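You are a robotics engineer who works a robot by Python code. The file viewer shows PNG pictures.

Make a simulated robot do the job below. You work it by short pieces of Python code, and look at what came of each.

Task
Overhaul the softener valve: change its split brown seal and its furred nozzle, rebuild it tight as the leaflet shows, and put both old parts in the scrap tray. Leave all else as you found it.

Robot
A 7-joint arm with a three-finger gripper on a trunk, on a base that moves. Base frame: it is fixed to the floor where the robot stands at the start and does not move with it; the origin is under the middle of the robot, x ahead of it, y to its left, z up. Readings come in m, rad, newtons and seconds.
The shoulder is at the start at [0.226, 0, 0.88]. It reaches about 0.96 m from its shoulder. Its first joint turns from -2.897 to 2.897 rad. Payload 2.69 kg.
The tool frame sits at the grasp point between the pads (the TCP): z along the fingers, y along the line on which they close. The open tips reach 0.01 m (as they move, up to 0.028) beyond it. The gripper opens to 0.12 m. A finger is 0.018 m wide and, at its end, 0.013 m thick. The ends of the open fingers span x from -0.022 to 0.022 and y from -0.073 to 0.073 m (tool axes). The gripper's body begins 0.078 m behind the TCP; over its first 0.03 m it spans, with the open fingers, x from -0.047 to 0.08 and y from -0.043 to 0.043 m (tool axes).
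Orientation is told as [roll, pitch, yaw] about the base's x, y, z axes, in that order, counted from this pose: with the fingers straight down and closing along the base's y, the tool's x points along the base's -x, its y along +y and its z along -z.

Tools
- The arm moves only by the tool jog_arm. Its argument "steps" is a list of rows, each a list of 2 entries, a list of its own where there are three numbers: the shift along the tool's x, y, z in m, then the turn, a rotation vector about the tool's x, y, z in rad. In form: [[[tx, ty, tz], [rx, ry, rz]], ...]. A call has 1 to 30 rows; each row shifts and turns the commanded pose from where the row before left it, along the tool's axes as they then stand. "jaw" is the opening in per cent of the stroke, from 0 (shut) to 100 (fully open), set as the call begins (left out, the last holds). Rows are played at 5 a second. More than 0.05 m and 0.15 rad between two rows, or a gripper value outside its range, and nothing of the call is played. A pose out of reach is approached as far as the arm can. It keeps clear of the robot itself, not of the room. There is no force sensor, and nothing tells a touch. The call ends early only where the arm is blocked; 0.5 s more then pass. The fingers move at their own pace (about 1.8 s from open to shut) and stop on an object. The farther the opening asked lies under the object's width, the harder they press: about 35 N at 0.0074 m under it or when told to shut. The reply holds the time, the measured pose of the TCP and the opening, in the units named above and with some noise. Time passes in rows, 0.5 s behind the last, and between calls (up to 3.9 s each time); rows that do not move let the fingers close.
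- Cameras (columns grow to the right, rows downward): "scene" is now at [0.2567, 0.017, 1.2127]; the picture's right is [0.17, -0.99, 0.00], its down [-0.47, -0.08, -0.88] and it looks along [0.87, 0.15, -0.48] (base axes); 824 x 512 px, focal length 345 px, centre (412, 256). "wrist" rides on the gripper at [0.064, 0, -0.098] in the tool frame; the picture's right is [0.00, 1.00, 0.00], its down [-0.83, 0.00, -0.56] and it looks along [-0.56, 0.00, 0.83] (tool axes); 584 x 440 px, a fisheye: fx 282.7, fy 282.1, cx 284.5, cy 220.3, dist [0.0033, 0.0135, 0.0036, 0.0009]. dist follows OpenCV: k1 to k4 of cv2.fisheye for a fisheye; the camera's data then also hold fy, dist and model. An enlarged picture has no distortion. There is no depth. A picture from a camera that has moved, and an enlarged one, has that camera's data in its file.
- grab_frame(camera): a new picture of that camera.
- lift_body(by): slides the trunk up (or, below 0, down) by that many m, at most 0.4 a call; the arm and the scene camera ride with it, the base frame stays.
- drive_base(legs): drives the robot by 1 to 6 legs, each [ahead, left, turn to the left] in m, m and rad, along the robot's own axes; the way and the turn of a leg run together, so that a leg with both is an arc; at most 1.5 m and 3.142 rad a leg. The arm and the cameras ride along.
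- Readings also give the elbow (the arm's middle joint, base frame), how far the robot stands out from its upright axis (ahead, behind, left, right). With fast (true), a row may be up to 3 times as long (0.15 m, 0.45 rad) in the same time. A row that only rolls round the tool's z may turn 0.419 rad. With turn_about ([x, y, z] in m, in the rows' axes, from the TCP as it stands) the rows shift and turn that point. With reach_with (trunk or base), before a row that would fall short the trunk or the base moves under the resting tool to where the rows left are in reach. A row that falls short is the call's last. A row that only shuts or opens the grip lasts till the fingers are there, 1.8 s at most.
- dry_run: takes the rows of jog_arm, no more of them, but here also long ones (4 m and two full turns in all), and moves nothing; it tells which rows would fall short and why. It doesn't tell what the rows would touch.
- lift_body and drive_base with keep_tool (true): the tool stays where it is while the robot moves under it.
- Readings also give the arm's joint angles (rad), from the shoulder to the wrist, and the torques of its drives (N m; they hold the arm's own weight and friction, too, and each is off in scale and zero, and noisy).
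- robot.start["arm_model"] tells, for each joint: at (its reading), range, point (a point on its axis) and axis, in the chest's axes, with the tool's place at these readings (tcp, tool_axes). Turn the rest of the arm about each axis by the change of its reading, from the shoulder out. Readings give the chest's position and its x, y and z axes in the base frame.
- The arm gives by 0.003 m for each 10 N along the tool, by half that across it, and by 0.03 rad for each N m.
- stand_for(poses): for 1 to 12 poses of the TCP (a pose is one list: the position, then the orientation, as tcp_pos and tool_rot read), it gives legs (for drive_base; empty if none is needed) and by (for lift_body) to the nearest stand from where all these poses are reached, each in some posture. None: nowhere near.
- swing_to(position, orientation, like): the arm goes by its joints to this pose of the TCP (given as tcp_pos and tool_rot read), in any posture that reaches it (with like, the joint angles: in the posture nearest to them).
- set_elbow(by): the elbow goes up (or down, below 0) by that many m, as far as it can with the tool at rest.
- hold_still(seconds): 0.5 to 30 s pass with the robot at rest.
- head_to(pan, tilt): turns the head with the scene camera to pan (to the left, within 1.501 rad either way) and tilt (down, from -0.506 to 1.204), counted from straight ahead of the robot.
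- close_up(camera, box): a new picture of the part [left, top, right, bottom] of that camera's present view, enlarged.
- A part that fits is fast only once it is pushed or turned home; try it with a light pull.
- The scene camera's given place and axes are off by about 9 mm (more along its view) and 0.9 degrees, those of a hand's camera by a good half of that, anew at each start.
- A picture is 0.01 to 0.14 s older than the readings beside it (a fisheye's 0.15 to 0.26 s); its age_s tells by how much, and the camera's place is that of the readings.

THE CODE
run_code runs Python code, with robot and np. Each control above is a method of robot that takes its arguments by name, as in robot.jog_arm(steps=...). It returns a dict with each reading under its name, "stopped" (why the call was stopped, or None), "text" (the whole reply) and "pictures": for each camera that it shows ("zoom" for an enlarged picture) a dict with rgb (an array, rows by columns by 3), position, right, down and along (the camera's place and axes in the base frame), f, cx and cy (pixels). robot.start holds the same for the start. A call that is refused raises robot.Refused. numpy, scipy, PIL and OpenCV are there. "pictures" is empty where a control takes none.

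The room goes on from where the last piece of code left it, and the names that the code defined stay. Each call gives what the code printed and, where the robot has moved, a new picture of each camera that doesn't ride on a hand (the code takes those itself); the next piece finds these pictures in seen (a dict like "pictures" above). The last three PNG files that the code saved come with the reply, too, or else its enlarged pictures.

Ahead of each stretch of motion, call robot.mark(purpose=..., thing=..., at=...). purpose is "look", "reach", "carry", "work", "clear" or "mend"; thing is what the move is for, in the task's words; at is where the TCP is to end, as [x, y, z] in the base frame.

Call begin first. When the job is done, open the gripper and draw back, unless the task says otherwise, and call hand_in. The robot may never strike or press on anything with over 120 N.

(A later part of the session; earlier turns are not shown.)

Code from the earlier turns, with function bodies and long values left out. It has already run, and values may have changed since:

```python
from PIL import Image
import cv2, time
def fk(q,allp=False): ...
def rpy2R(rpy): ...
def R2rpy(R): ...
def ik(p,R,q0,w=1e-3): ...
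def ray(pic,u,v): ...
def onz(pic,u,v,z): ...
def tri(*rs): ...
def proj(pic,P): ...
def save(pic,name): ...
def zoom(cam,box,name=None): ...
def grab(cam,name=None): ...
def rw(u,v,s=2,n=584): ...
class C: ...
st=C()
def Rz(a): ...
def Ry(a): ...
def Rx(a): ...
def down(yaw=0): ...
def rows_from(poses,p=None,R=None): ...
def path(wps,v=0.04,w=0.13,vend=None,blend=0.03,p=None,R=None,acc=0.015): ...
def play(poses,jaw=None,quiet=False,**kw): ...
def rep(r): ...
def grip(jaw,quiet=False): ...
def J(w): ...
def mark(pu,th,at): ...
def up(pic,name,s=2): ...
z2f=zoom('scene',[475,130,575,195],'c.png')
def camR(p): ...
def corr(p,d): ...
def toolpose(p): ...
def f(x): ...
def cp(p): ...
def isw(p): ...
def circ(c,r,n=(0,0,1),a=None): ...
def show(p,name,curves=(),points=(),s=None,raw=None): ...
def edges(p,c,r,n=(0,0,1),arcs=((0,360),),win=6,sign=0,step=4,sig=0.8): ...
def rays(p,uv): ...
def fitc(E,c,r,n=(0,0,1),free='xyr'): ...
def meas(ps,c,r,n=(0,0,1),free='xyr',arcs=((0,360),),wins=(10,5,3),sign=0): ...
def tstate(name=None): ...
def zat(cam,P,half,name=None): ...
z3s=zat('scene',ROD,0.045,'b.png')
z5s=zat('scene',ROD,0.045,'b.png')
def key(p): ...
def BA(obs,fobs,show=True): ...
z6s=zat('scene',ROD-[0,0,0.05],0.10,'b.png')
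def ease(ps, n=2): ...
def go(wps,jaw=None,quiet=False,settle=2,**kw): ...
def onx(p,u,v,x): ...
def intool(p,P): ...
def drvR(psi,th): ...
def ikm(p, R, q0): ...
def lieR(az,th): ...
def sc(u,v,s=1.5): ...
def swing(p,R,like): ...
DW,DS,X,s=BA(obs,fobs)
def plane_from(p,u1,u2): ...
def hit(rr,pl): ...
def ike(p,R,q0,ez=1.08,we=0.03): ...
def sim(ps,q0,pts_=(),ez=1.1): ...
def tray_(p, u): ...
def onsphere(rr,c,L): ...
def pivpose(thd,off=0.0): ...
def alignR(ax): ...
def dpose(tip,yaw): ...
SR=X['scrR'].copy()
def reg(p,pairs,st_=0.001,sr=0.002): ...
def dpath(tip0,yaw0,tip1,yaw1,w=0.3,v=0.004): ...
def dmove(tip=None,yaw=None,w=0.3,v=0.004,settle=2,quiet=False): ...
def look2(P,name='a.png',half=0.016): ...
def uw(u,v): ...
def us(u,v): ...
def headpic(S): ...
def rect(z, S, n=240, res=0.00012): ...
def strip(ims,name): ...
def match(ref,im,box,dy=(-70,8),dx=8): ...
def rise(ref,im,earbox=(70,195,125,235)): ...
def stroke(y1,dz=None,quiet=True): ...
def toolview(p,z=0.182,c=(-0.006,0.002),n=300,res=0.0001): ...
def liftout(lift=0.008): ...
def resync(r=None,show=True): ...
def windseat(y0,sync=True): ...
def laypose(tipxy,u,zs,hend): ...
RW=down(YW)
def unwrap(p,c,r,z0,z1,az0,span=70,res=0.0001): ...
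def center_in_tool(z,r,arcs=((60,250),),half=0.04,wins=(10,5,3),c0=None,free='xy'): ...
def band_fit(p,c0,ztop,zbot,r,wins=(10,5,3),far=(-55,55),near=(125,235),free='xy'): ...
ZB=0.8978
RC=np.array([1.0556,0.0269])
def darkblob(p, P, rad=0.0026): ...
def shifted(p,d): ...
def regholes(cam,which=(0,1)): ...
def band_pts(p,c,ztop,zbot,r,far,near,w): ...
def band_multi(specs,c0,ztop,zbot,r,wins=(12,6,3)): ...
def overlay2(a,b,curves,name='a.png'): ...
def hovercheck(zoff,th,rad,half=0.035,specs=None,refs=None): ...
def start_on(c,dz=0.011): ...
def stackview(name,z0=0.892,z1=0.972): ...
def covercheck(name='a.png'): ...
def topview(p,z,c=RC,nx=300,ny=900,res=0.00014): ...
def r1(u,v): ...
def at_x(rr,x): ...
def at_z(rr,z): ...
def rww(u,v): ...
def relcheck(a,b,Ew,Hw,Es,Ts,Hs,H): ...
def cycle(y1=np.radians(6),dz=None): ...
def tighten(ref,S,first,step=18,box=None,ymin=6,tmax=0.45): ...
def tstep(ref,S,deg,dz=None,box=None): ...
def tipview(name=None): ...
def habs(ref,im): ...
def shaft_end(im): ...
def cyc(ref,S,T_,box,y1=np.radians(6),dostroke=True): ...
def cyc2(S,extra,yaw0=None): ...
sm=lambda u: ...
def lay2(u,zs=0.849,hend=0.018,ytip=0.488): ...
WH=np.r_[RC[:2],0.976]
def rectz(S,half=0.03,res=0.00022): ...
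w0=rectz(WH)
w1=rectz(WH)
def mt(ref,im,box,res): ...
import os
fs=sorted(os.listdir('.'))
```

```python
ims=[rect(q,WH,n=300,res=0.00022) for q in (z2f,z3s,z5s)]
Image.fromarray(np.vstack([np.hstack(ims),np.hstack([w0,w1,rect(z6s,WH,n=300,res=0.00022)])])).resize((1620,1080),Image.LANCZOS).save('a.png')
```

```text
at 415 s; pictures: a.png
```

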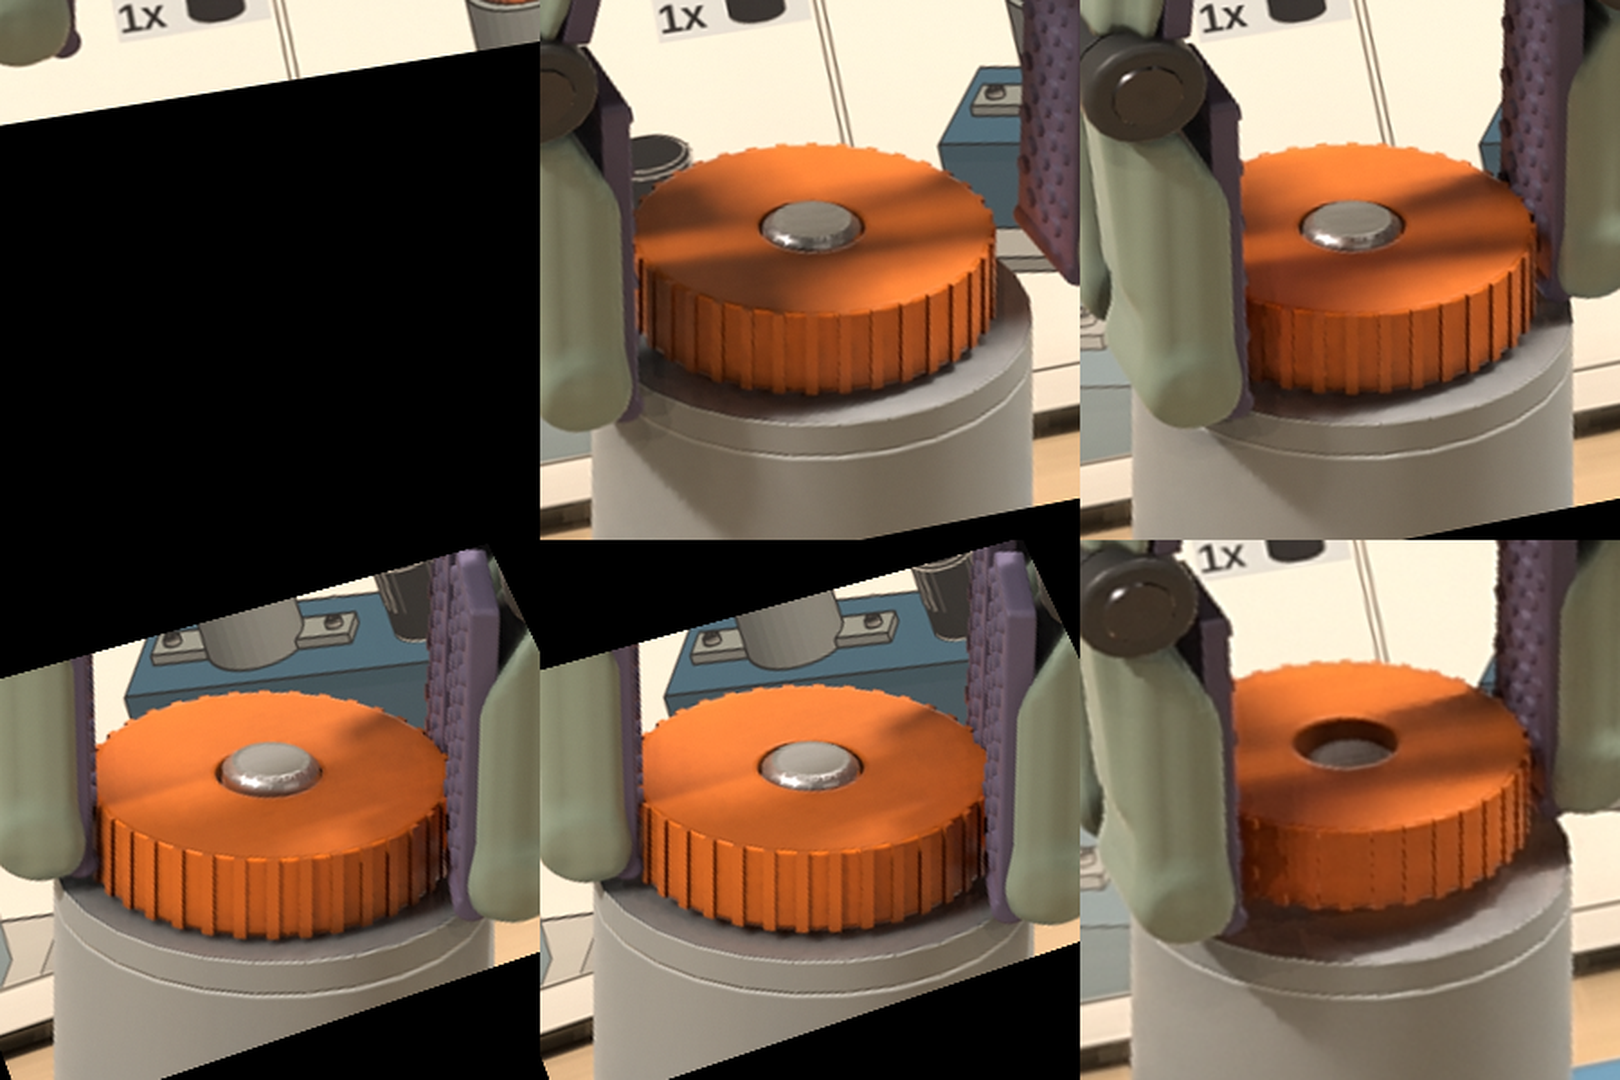

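```python
CAP=np.array([1.0561,-0.0691,0.944])
mark('clear','orange wheel',st.p+[0,0,0.022])
play([(st.p+[0,0,-0.0008],st.R)],jaw=J(0.054),quiet=True)
st.p=st.p+np.array([0.0015,-0.0013,0.0018])
YC0=np.radians(-35)
tg=np.r_[CAP[:2],0.985]
ps=ease(path([(st.p+[0,0,0.026],RW),(np.array([1.056,-0.02,1.032]),down(np.radians(70))),(np.r_[CAP[:2],1.022],down(np.radians(-5))),(tg,down(YC0))],v=0.02,w=0.33,blend=[0.01,0.02,0.015],acc=0.008),2)
print(len(ps),robot.dry_run(steps=rows_from(ps))['text'][:200])
mark('reach','black cap',np.r_[CAP[:2],0.949])
r=play(ps,jaw=J(0.05),fast=True)
a,b=look2(CAP-[0,0,0.012],'a.png',0.035);tstate()
w2=rectz(WH);Image.fromarray(np.hstack([rect(z3s,WH,n=300,res=0.00022),w2])).resize((1200,600),Image.LANCZOS).save('b.png')
```

```text
15 every row is in reach
t 418.6 cmd [ 1.0561 -0.0691  0.985 ] err mm [-0.7  1.6 -1.4] rot err [ 0.002 -0.002 -0.004] w 0.0503 
   q [0.258, 1.841, 1.456, 0.801, 1.456, 1.841, 2.665] tau [-0.06, 23.51, -6.79, -0.68, -0.09, 0.0, -0.07]
cam-tool [ 1.0554 -0.0674  0.9833] err mm [-0.72  1.74 -1.74] rot err mrad [ 3.9 -1.9 -6.1]
at 419 s; pictures: scene, a.png, b.png
```

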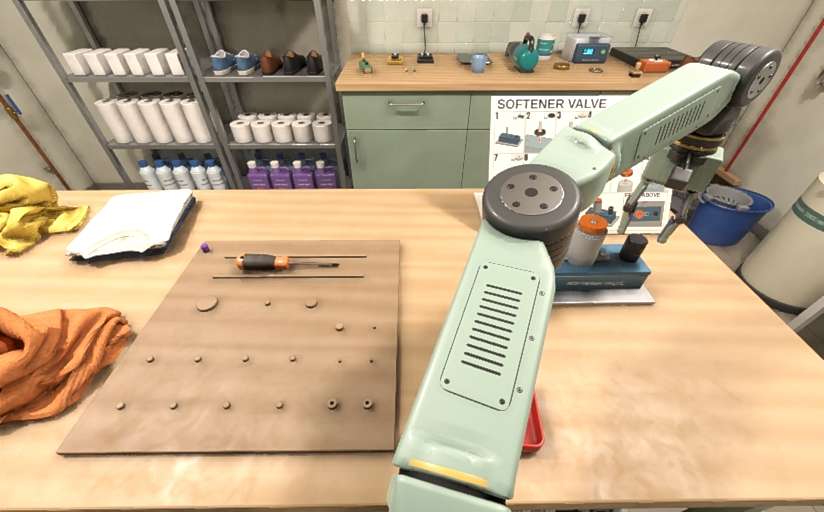

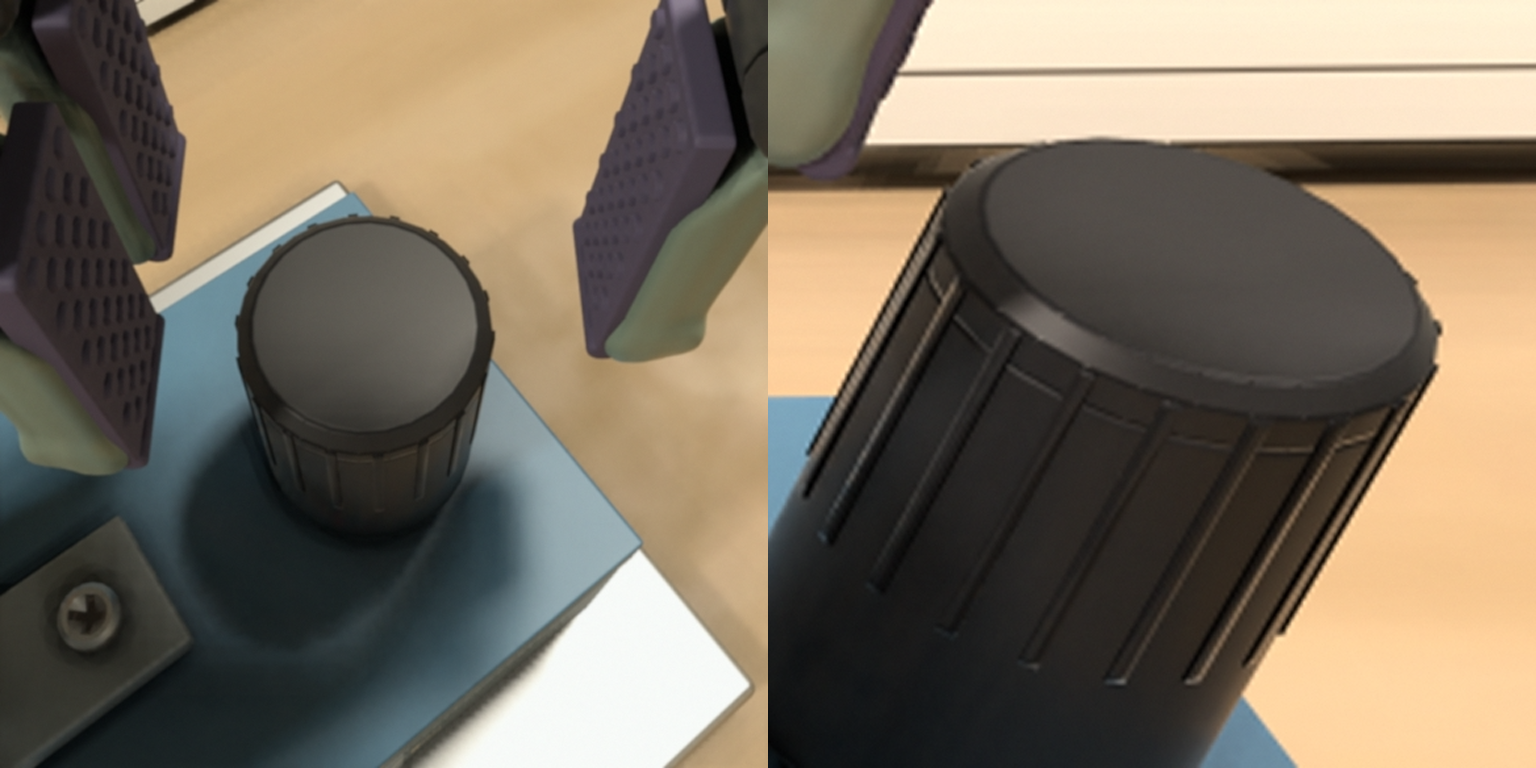

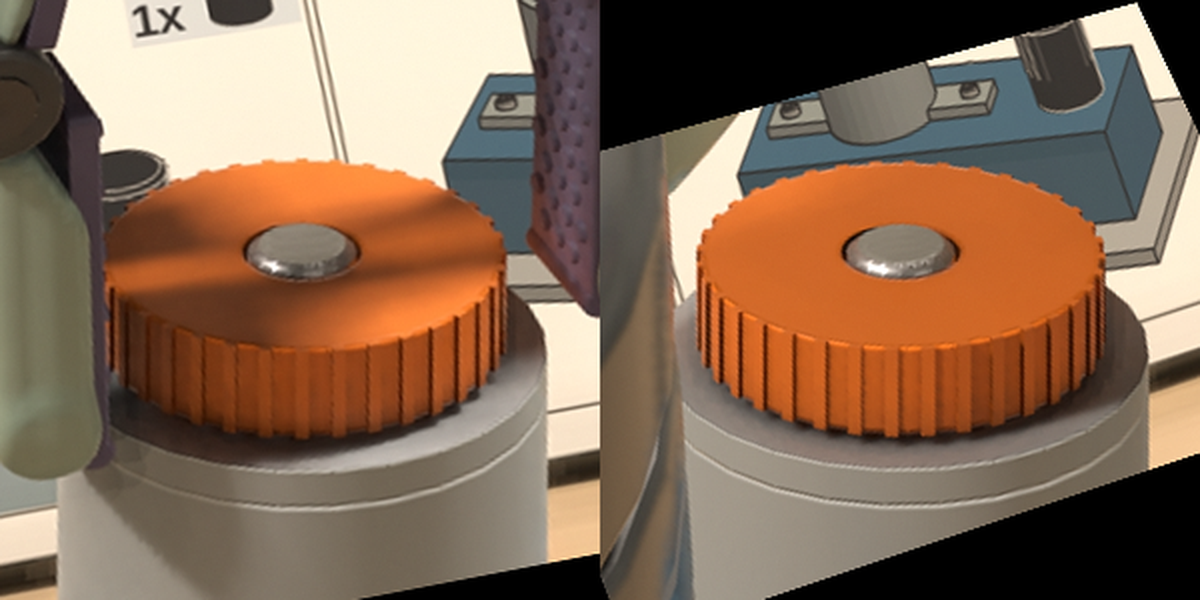

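```python
a2=reg(a,[(SR,np.array(uw(88,614))),(X['bodyFR'],np.array(uw(641,541)))])
print(np.round(proj(cp(a),np.array([SR,X['bodyFR']])),1),np.round([uw(88,614),uw(641,541)],1))
C0,e=tri(ray(cp(a2),*uw(365,326)),ray(cp(b),*us(1202,264)));print(C0,e)
C1,r1_,e=meas([a2,b],C0,0.0148,free='xyzr');print(C1,r1_,e,intool(a2,C1),intool(a,C1))
overlay2(a2,b,[circ(C1,r1_),circ(np.r_[C1[:2],ZB],0.0166),circ(C1-[0,0,0.002],0.0166)])
CAPZ0=zat('scene',CAP-[0,0,0.02],0.04);CAPR0=rect(CAPZ0,CAP-[0,0,0.025],n=300,res=0.00022)
```

```text
[[506.6 120.6]
 [ 87.6 174.8]] [[516.2 116.2]
 [ 95.7 171.7]]
[ 1.0558 -0.0679  0.9443] [0.0001 0.0001]
[ 1.0572 -0.0688  0.9434] 0.015287387780854018 0.10574939270342927 [-0.0017  0.0014  0.0399] [-0.0024 -0.0003  0.0398]
at 419 s; pictures: a.png
```

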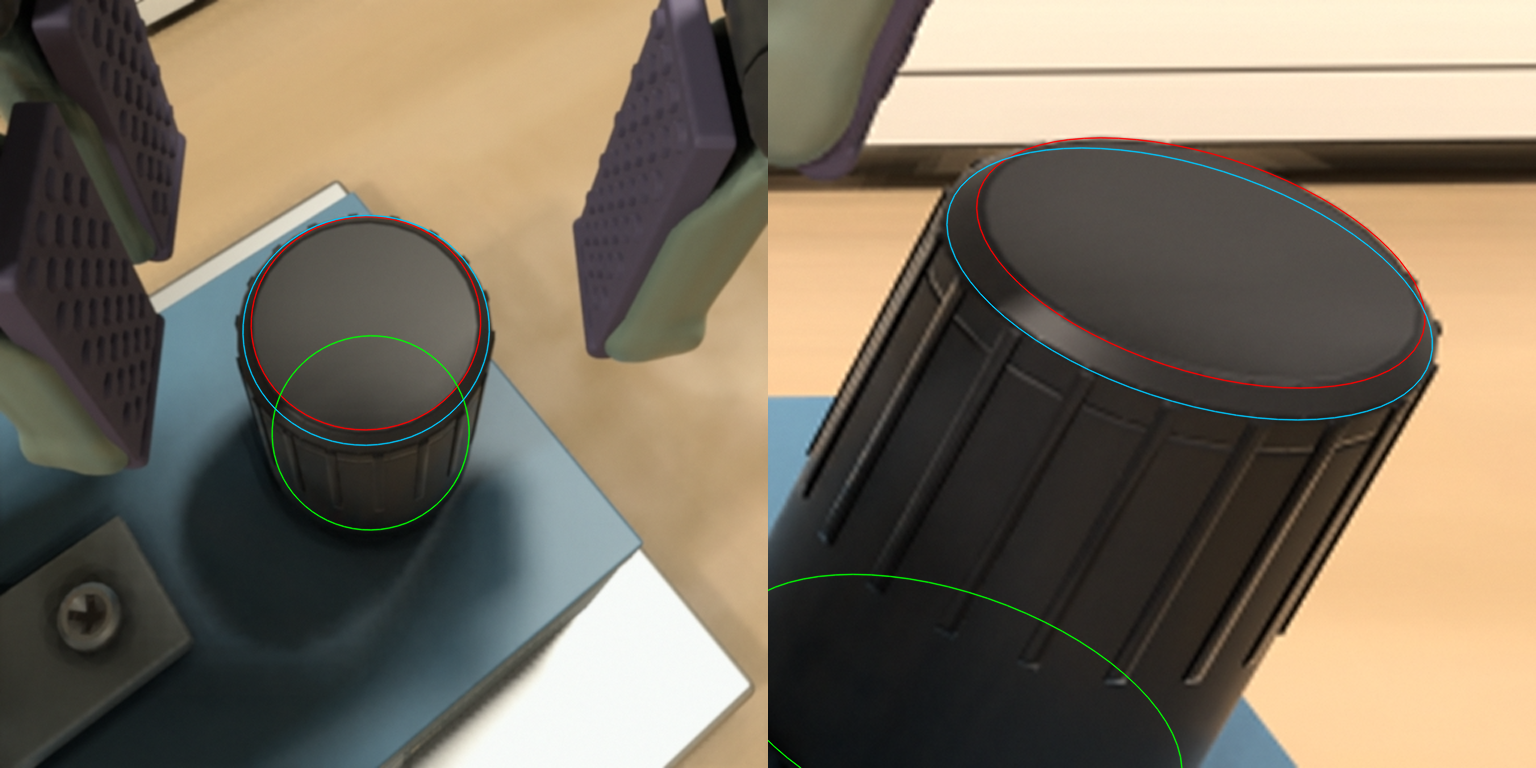

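```python
CAP=np.array([1.0566,-0.0684,0.944])
ct=intool(a2,CAP);print(ct)
d=st.R@np.array([ct[0],ct[1]-0.0003,0]);print(d)
# bookkeeping: the command is renamed so that the cap's axis is the aim
st.p=np.r_[CAP[:2]-d[:2],st.p[2]-0.0015]
tg=np.r_[CAP[:2],0.949]
go([tg+[0,0,0.022],tg],v=0.012,blend=0.006,settle=1)
r=grip(J(0.026))
a,b=look2(CAP-[0,0,0.02],'a.png',0.04);tstate()
```

```text
[-0.0009  0.0014  0.0393]
[0.0014 0.0004 0.    ]
t 419.8 cmd [ 1.0566 -0.0684  0.949 ] err mm [-1.2 -0.9  0.8] rot err [ 0.003 -0.002 -0.001] w 0.0503 
   q [0.223, 1.794, 1.468, 0.878, 1.464, 1.794, 2.628] tau [-0.4, 23.61, -7.12, -0.86, -0.08, 0.04, -0.04]
t 421.0 cmd [ 1.0566 -0.0684  0.949 ] err mm [-1.1 -0.6  0.8] rot err [ 0.003 -0.001 -0.002] w 0.0329 
   q [0.223, 1.794, 1.468, 0.878, 1.464, 1.794, 2.625] tau [-0.03, 24.07, -7.19, -0.77, -0.06, 0.04, 0.0]
cam-tool [ 1.0552 -0.0676  0.951 ] err mm [-1.42  0.81  2.  ] rot err mrad [ 1.9 -1.3  0.9]
at 421 s; pictures: scene, a.png
```

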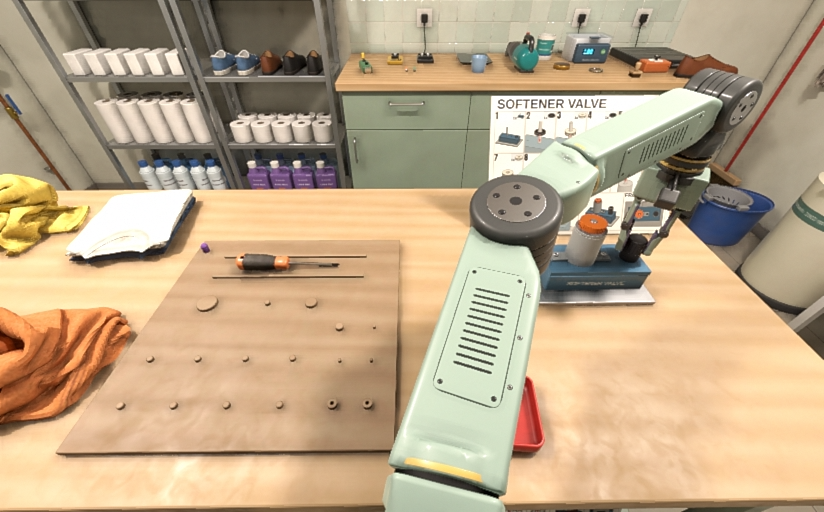

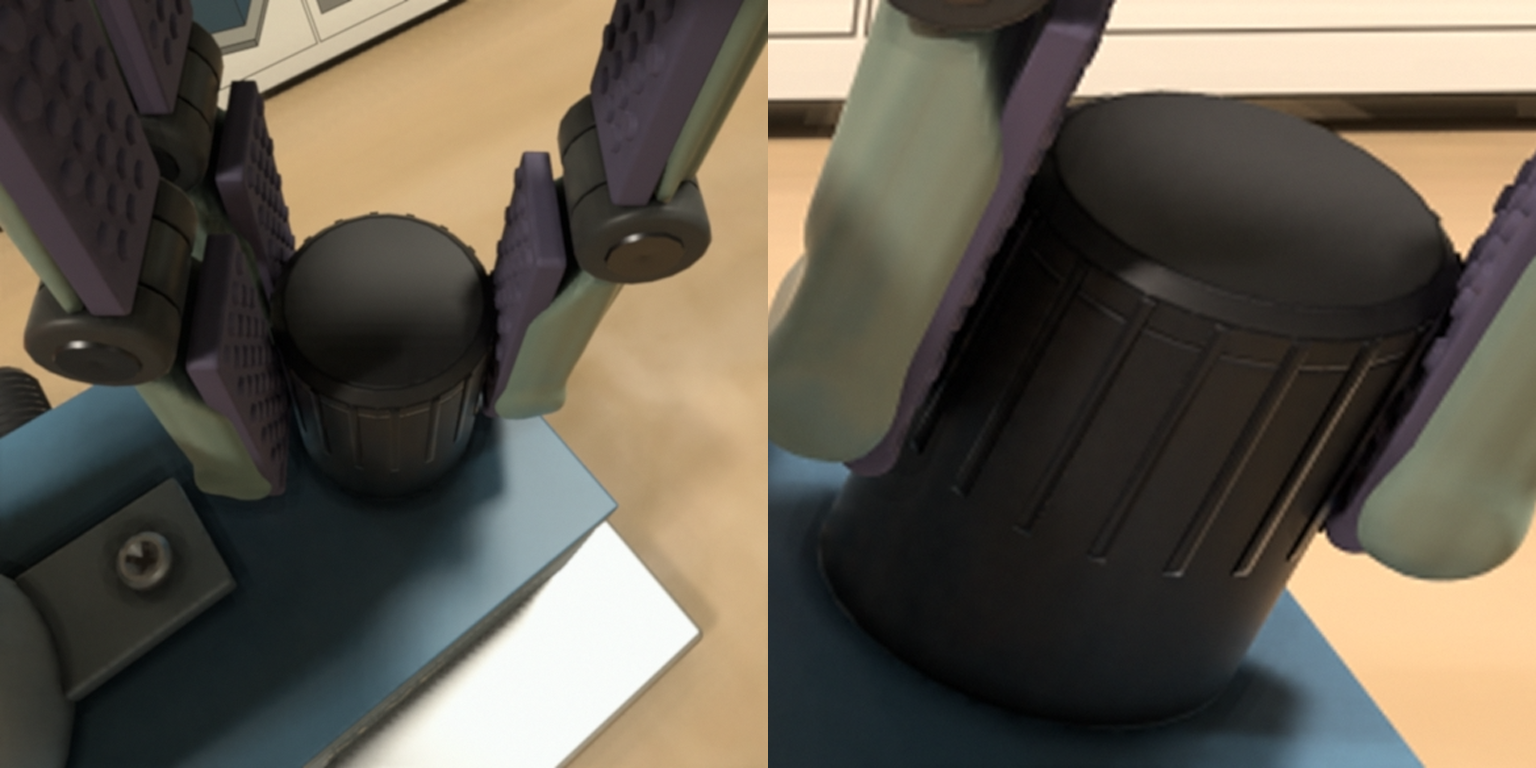

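```python
class _C: pass
Cc=_C();Cc.yaw=YC0;Cc.z=st.p[2];Cc.xy=st.p[:2].copy()
def capturn(deg,dz,w=0.3,settle=1):
    n=int(max(1,np.ceil(abs(np.radians(deg))/w)));
    if n>2: n+=1;wts=np.ones(n);wts[0]=wts[-1]=0.5;u=np.cumsum(wts)/wts.sum()
    else: u=np.arange(1,n+1)/n
    ps=[(np.r_[Cc.xy,Cc.z+dz*t],down(Cc.yaw+np.radians(deg)*t)) for t in u]
    r=play(ease(ps,settle) if settle else ps,fast=True);Cc.yaw+=np.radians(deg);Cc.z+=dz;return r
def caprect(): return rect(zat('scene',CAP-[0,0,0.02],0.045),CAP-[0,0,0.025],n=300,res=0.00025)
CR=[caprect()]
mark('work','black cap',st.p+[0,0,0.003])
r=capturn(15,0.0003,w=0.14);CR.append(caprect());wv=[zat('wrist',CAP,0.03)]
r=capturn(75,0.0010);CR.append(caprect());wv.append(zat('wrist',CAP,0.03))
Image.fromarray(np.hstack(CR)).resize((1620,540),Image.LANCZOS).save('b.png')
Image.fromarray(np.hstack([q['rgb'][::-1,::-1] for q in wv])).save('a.png')
```

```text
t 422.0 cmd [ 1.0566 -0.0684  0.9493] err mm [-0.1 -0.3  0.4] rot err [-0.002  0.001 -0.007] w 0.032 
   q [0.223, 1.798, 1.471, 0.873, 1.456, 1.789, 2.375] tau [-0.6, 24.03, -6.87, -1.41, 0.06, 0.83, -0.31]
t 423.5 cmd [ 1.0566 -0.0684  0.9503] err mm [ 0.1  0.2 -0.2] rot err [-0.    -0.002 -0.006] w 0.032 
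   q [0.218, 1.817, 1.51, 0.88, 1.419, 1.772, 1.066] tau [-1.09, 25.21, -6.9, -2.13, 0.33, 0.87, -0.12]
at 423 s; pictures: scene, b.png, a.png
```

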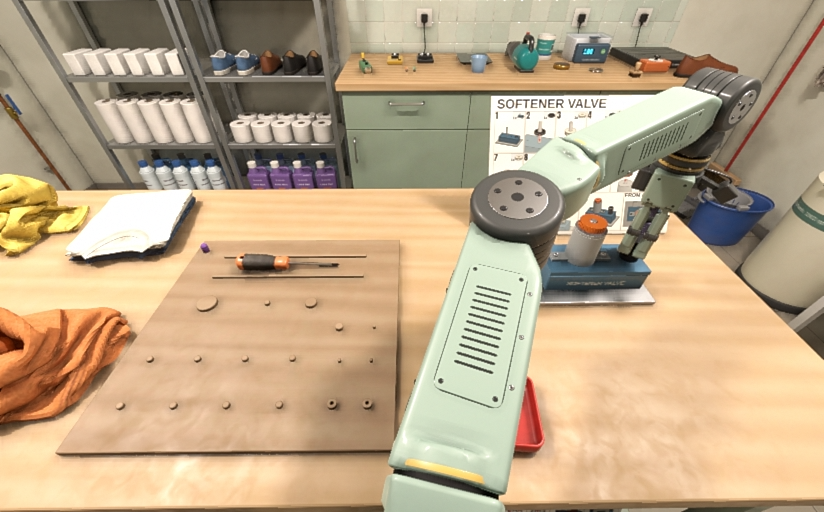

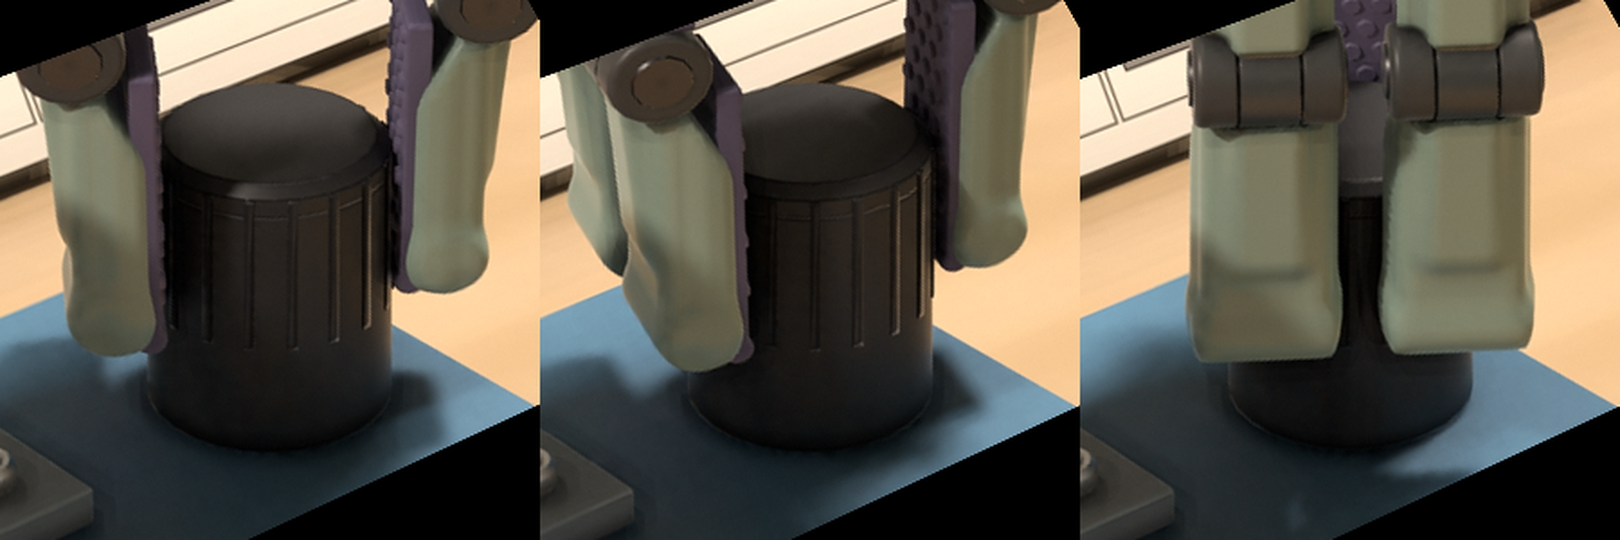

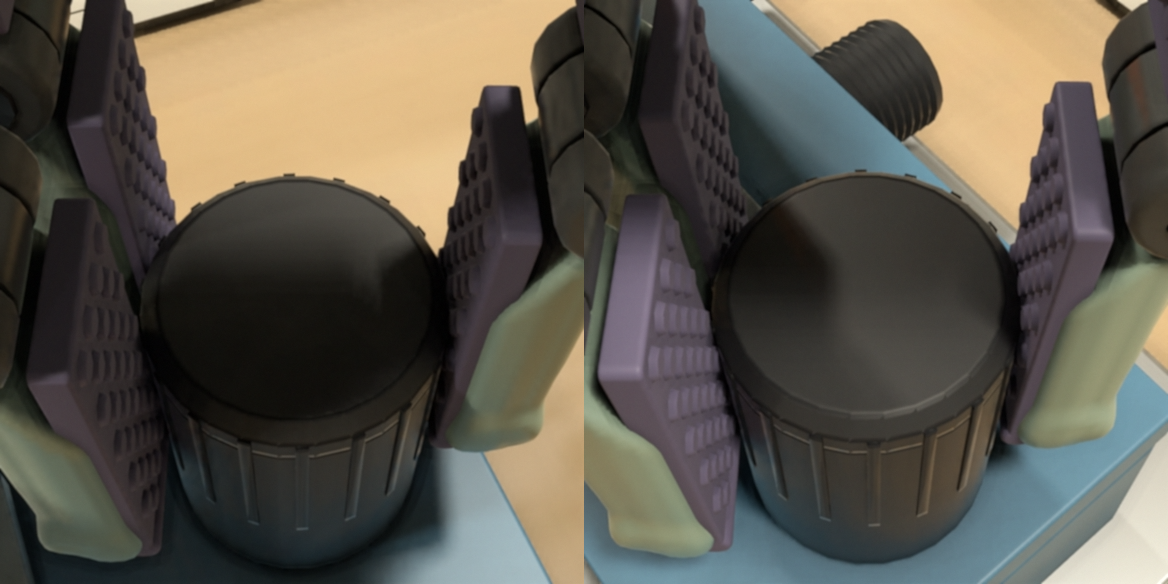

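```python
r=capturn(225,0.0018,w=0.36);CR.append(caprect());wv.append(zat('wrist',CAP,0.03))
Image.fromarray(np.hstack([CR[0],CR[2],CR[3]])).resize((1620,540),Image.LANCZOS).save('b.png')
Image.fromarray(np.hstack([q['rgb'][::-1,::-1] for q in wv[-2:]])).save('a.png');tstate()
```

```text
t 426.2 cmd [ 1.0566 -0.0684  0.9521] err mm [-0.4 -0.8 -0.5] rot err [-0.002  0.003 -0.004] w 0.032 
   q [0.222, 1.881, 1.649, 0.871, 1.276, 1.709, -2.843] tau [-0.98, 25.59, -6.4, -4.42, 0.77, 0.5, -0.09]
cam-tool [ 1.0563 -0.0673  0.9507] err mm [-0.34  1.08 -1.35] rot err mrad [-1.3  3.2 -5.6]
at 426 s; pictures: scene, b.png, a.png
```

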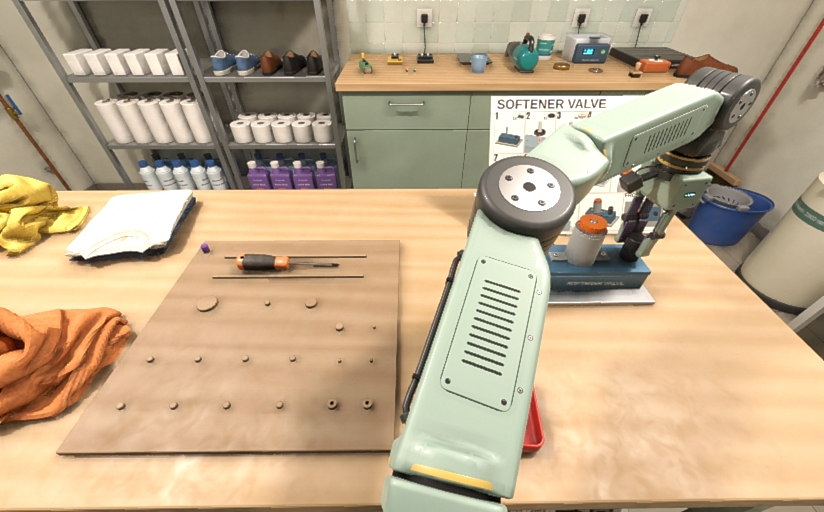

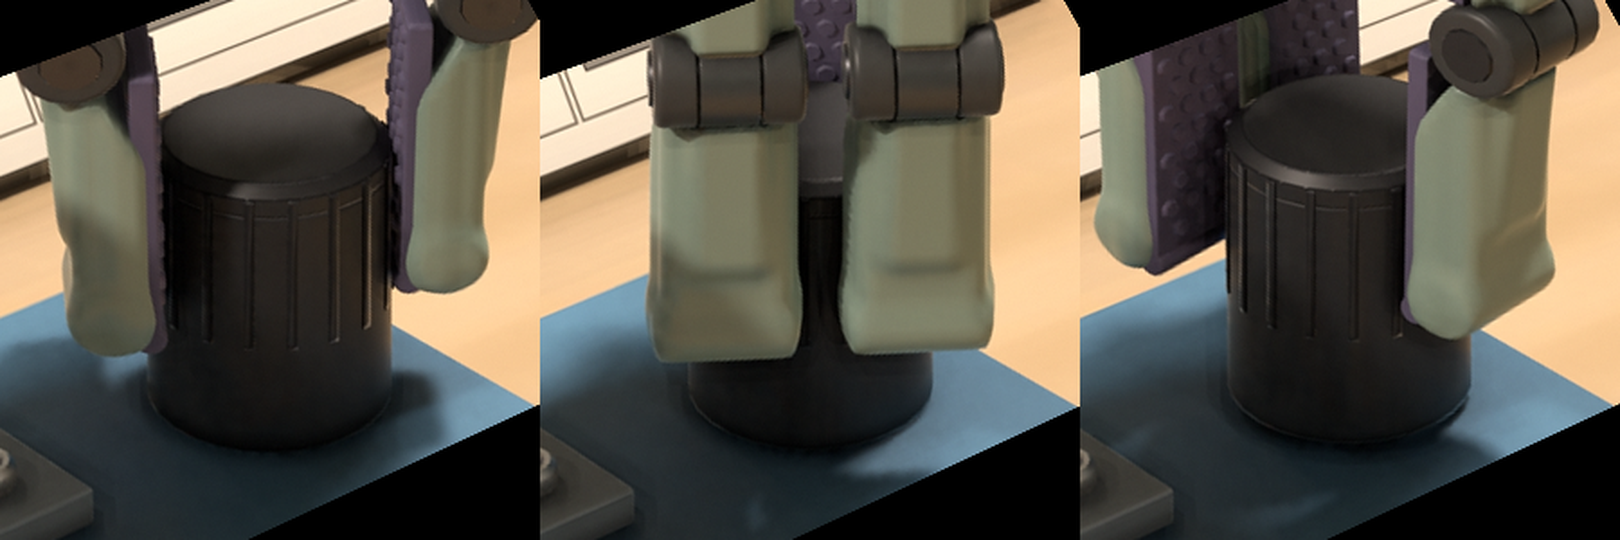

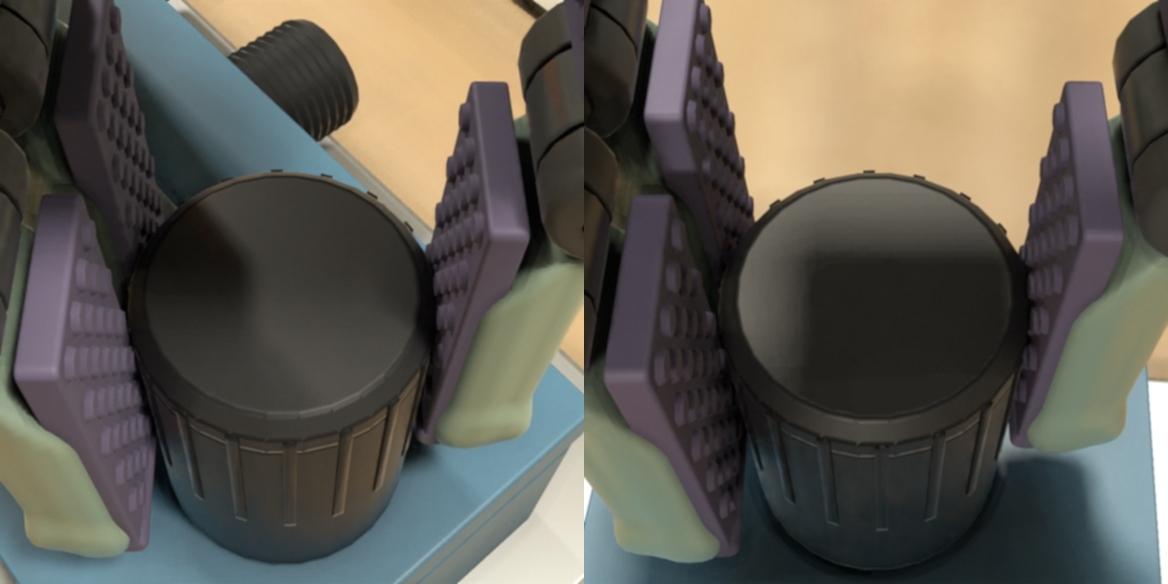

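```python
grip(J(0.043),quiet=True)
Cc.z-=0.0013;Cc.xy=Cc.xy+[0.0003,-0.0003]
r=capturn(-315,0,w=0.43,settle=0)
r=grip(J(0.026))
r=capturn(160,0.0009+0.0015,w=0.36);CR.append(caprect())
def captop(im): 
    g=cv2.cvtColor(im,cv2.COLOR_RGB2GRAY).astype(float)[15:70,146:154].mean(1);d=np.diff(g);i=int(d.argmin());return i+15
print([captop(c) for c in CR])
Image.fromarray(np.hstack([CR[0],CR[-2],CR[-1]])).resize((1620,540),Image.LANCZOS).save('b.png');tstate()
```

```text
t 430.3 cmd [ 1.0569 -0.0687  0.9508] err mm [1.5 2.  0.9] rot err [ 0.001 -0.003 -0.001] w 0.0423 
   q [0.223, 1.799, 1.47, 0.869, 1.461, 1.794, 2.637] tau [0.4, 23.75, -7.11, -1.05, -0.07, 0.05, -0.01]
t 431.3 cmd [ 1.0569 -0.0687  0.9508] err mm [-1.5 -0.1  1.4] rot err [-0.     0.003 -0.007] w 0.0328 
   q [0.229, 1.798, 1.468, 0.862, 1.457, 1.796, 2.642] tau [-1.87, 24.42, -6.51, -2.01, 0.84, 0.44, -0.07]
t 433.5 cmd [ 1.0569 -0.0687  0.9532] err mm [-1.2  1.7  0.4] rot err [ 0.006  0.002 -0.007] w 0.0328 
   q [0.23, 1.831, 1.532, 0.857, 1.398, 1.775, -0.145] tau [-0.7, 25.42, -7.48, -2.71, 0.53, -1.18, -0.01]
[38, 38, 25, 32, 37]
cam-tool [ 1.0567 -0.0684  0.9527] err mm [-0.16  0.34 -0.46] rot err mrad [ 7.5  1.1 -5. ]
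at 433 s; pictures: scene, b.png
```

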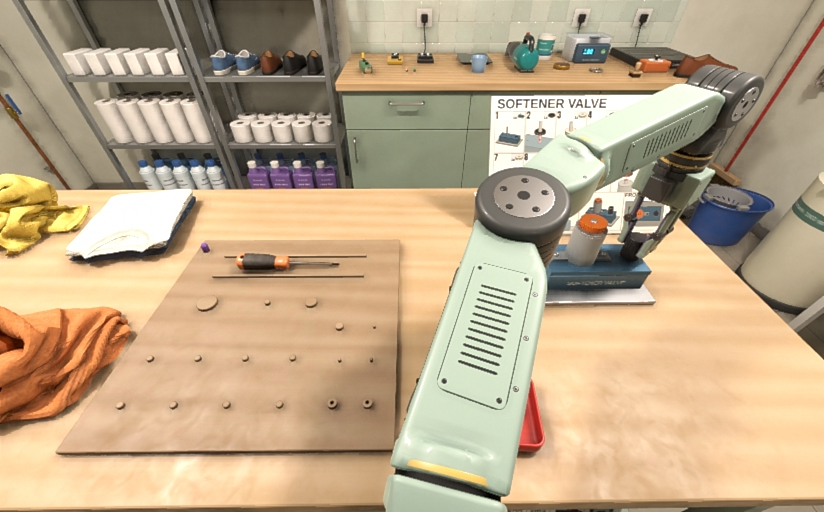

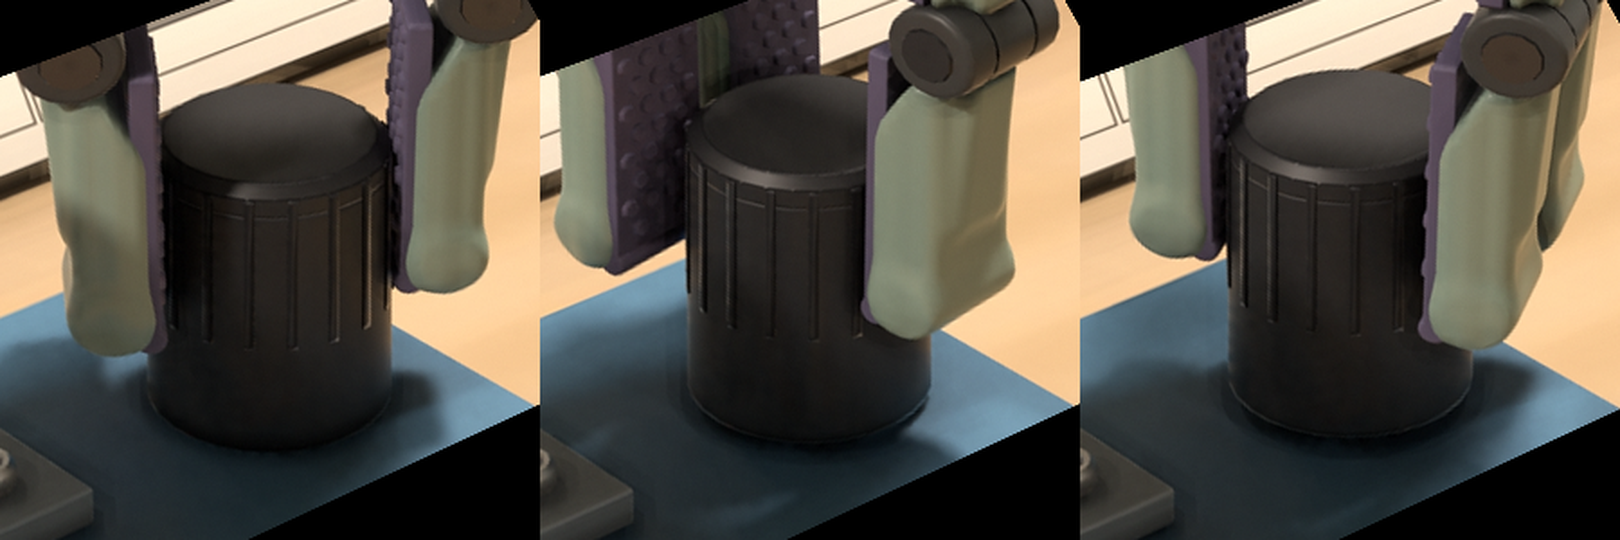

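```python
r=capturn(155,0.0011,w=0.36);CR.append(caprect())
Image.fromarray(np.hstack([CR[0],CR[-2],CR[-1]])).resize((1620,540),Image.LANCZOS).save('b.png');tstate()
```

```text
t 435.6 cmd [ 1.0569 -0.0687  0.9543] err mm [-0.4 -0.1  0.1] rot err [-0.     0.006 -0.004] w 0.0323 
   q [0.232, 1.887, 1.655, 0.852, 1.272, 1.719, -2.836] tau [-1.76, 24.53, -6.33, -3.45, 0.83, -0.53, -0.02]
cam-tool [ 1.0562 -0.0685  0.9548] err mm [-0.67  0.21  0.53] rot err mrad [ 1.9  4.6 -3.8]
at 436 s; pictures: scene, b.png
```

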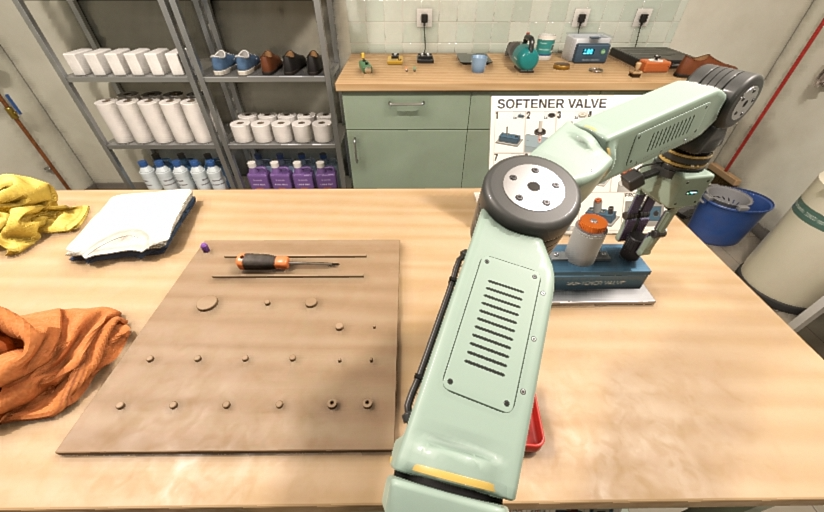

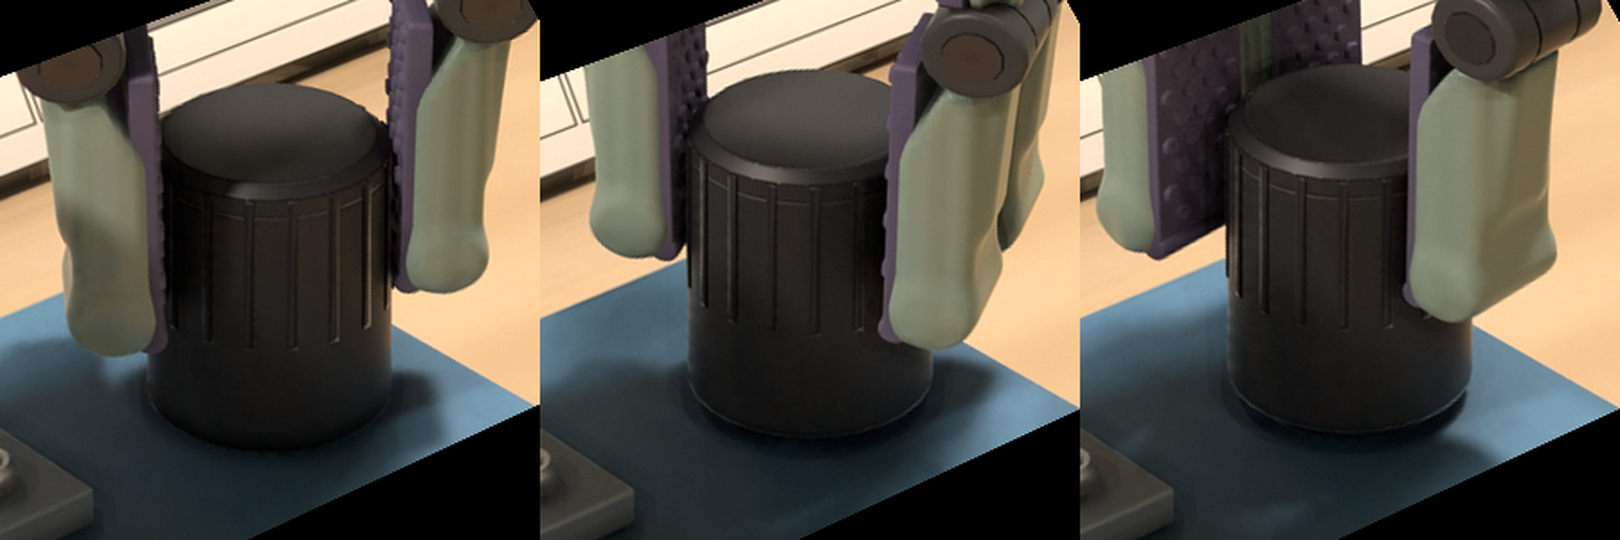

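```python
r=go([st.p+[0,0,0.002]],v=0.002,settle=1);Cc.z+=0.002;CR.append(caprect())
Image.fromarray(np.hstack([CR[0],CR[-2],CR[-1]])).resize((1620,540),Image.LANCZOS).save('b.png');tstate()
print(mt(CR[-2],CR[-1],(110,90,170,190),0.00025))
```

```text
t 436.1 cmd [ 1.0569 -0.0687  0.9563] err mm [-0.4  0.  -1.9] rot err [-0.001  0.005 -0.001] w 0.0323 
   q [0.229, 1.888, 1.653, 0.86, 1.271, 1.716, -2.843] tau [-1.46, 26.37, -6.82, -4.4, 0.97, 0.28, -0.04]
cam-tool [ 1.0554 -0.0666  0.9549] err mm [-1.54  2.14 -1.39] rot err mrad [ 0.8  3.5 -0.4]
(np.float64(-0.06), np.float64(0.25), 0.98)
at 436 s; pictures: scene, b.png
```

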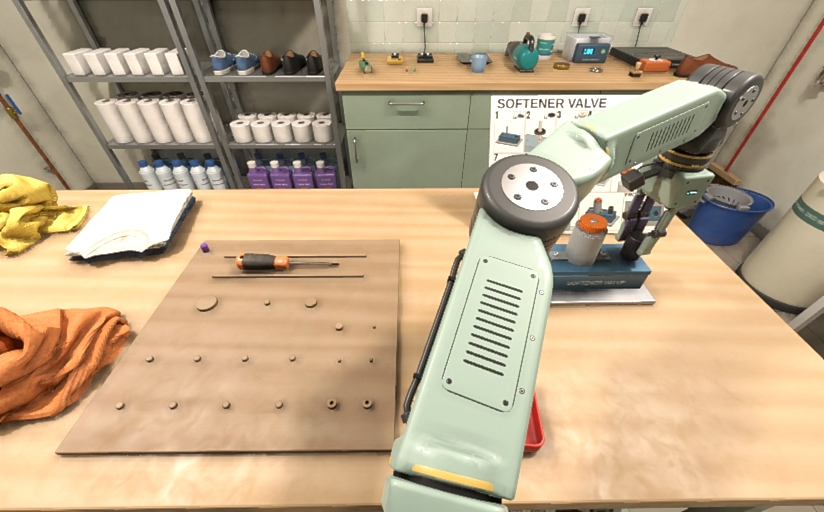

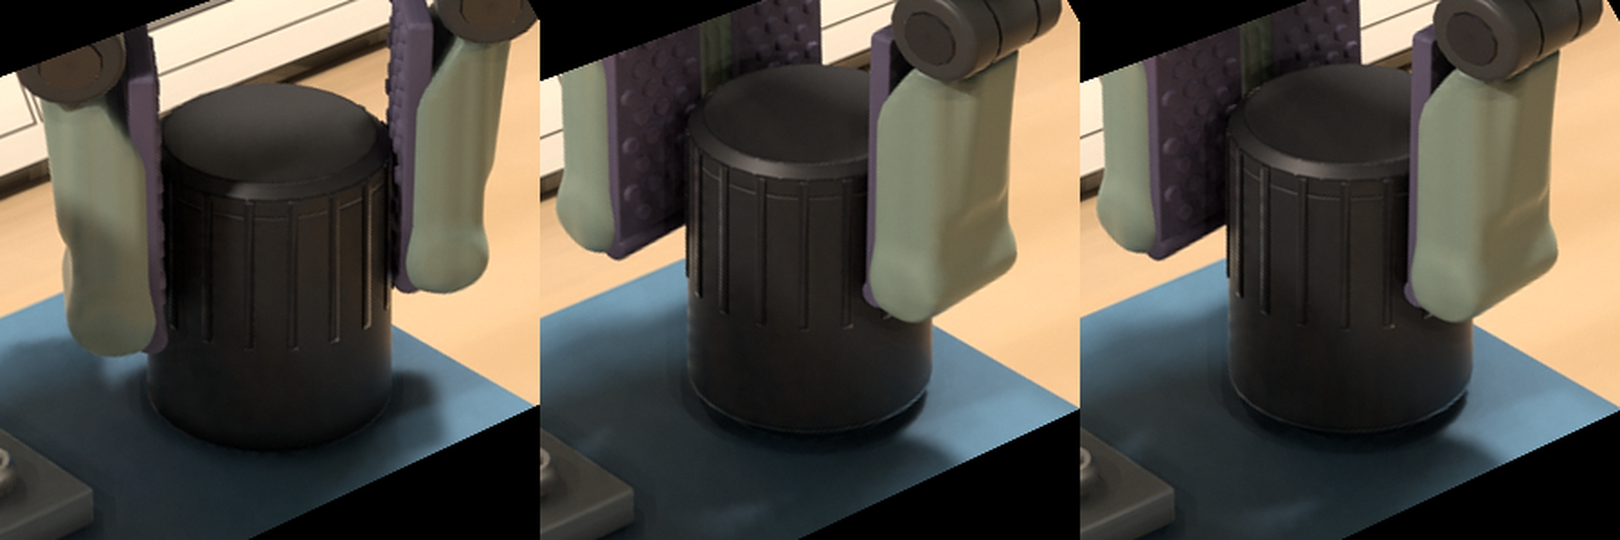

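```python
grip(J(0.043),quiet=True)
Cc.z-=0.004;Cc.xy=Cc.xy+[-0.0009,0.0004]
r=capturn(-315,0,w=0.43,settle=0)
r=grip(J(0.026));c0_=caprect()
r=capturn(140,0.0008+0.002,w=0.36);CR.append(caprect())
print(mt(CR[-2],CR[-1],(120,90,170,190),0.00025))
Image.fromarray(np.hstack([CR[0],c0_,CR[-1]])).resize((1620,540),Image.LANCZOS).save('b.png');tstate()
```

```text
t 439.8 cmd [ 1.056  -0.0683  0.9523] err mm [-0.9  0.9  1.2] rot err [ 0.004 -0.003 -0.004] w 0.0425 
   q [0.225, 1.801, 1.47, 0.869, 1.461, 1.798, 2.637] tau [-0.38, 23.9, -7.37, -0.7, -0.11, -0.01, -0.08]
t 440.8 cmd [ 1.056  -0.0683  0.9523] err mm [ 0.5 -0.2  0.8] rot err [ 0.002 -0.003 -0.004] w 0.0326 
   q [0.223, 1.801, 1.468, 0.874, 1.459, 1.796, 2.635] tau [-1.72, 23.41, -6.49, -1.38, 0.26, 0.72, -0.01]
t 442.9 cmd [ 1.056  -0.0683  0.9551] err mm [ 0.  -0.9 -1.7] rot err [-0.001  0.003 -0.011] w 0.0326 
   q [0.222, 1.819, 1.506, 0.869, 1.417, 1.778, 0.202] tau [-1.58, 25.59, -7.15, -2.44, 0.27, 1.45, -0.1]
(np.float64(1.24), np.float64(-2.0), 0.29)
cam-tool [ 1.0564 -0.0687  0.9545] err mm [ 0.41 -0.43 -0.6 ] rot err mrad [ -2.3   2.9 -10.2]
at 443 s; pictures: scene, b.png
```

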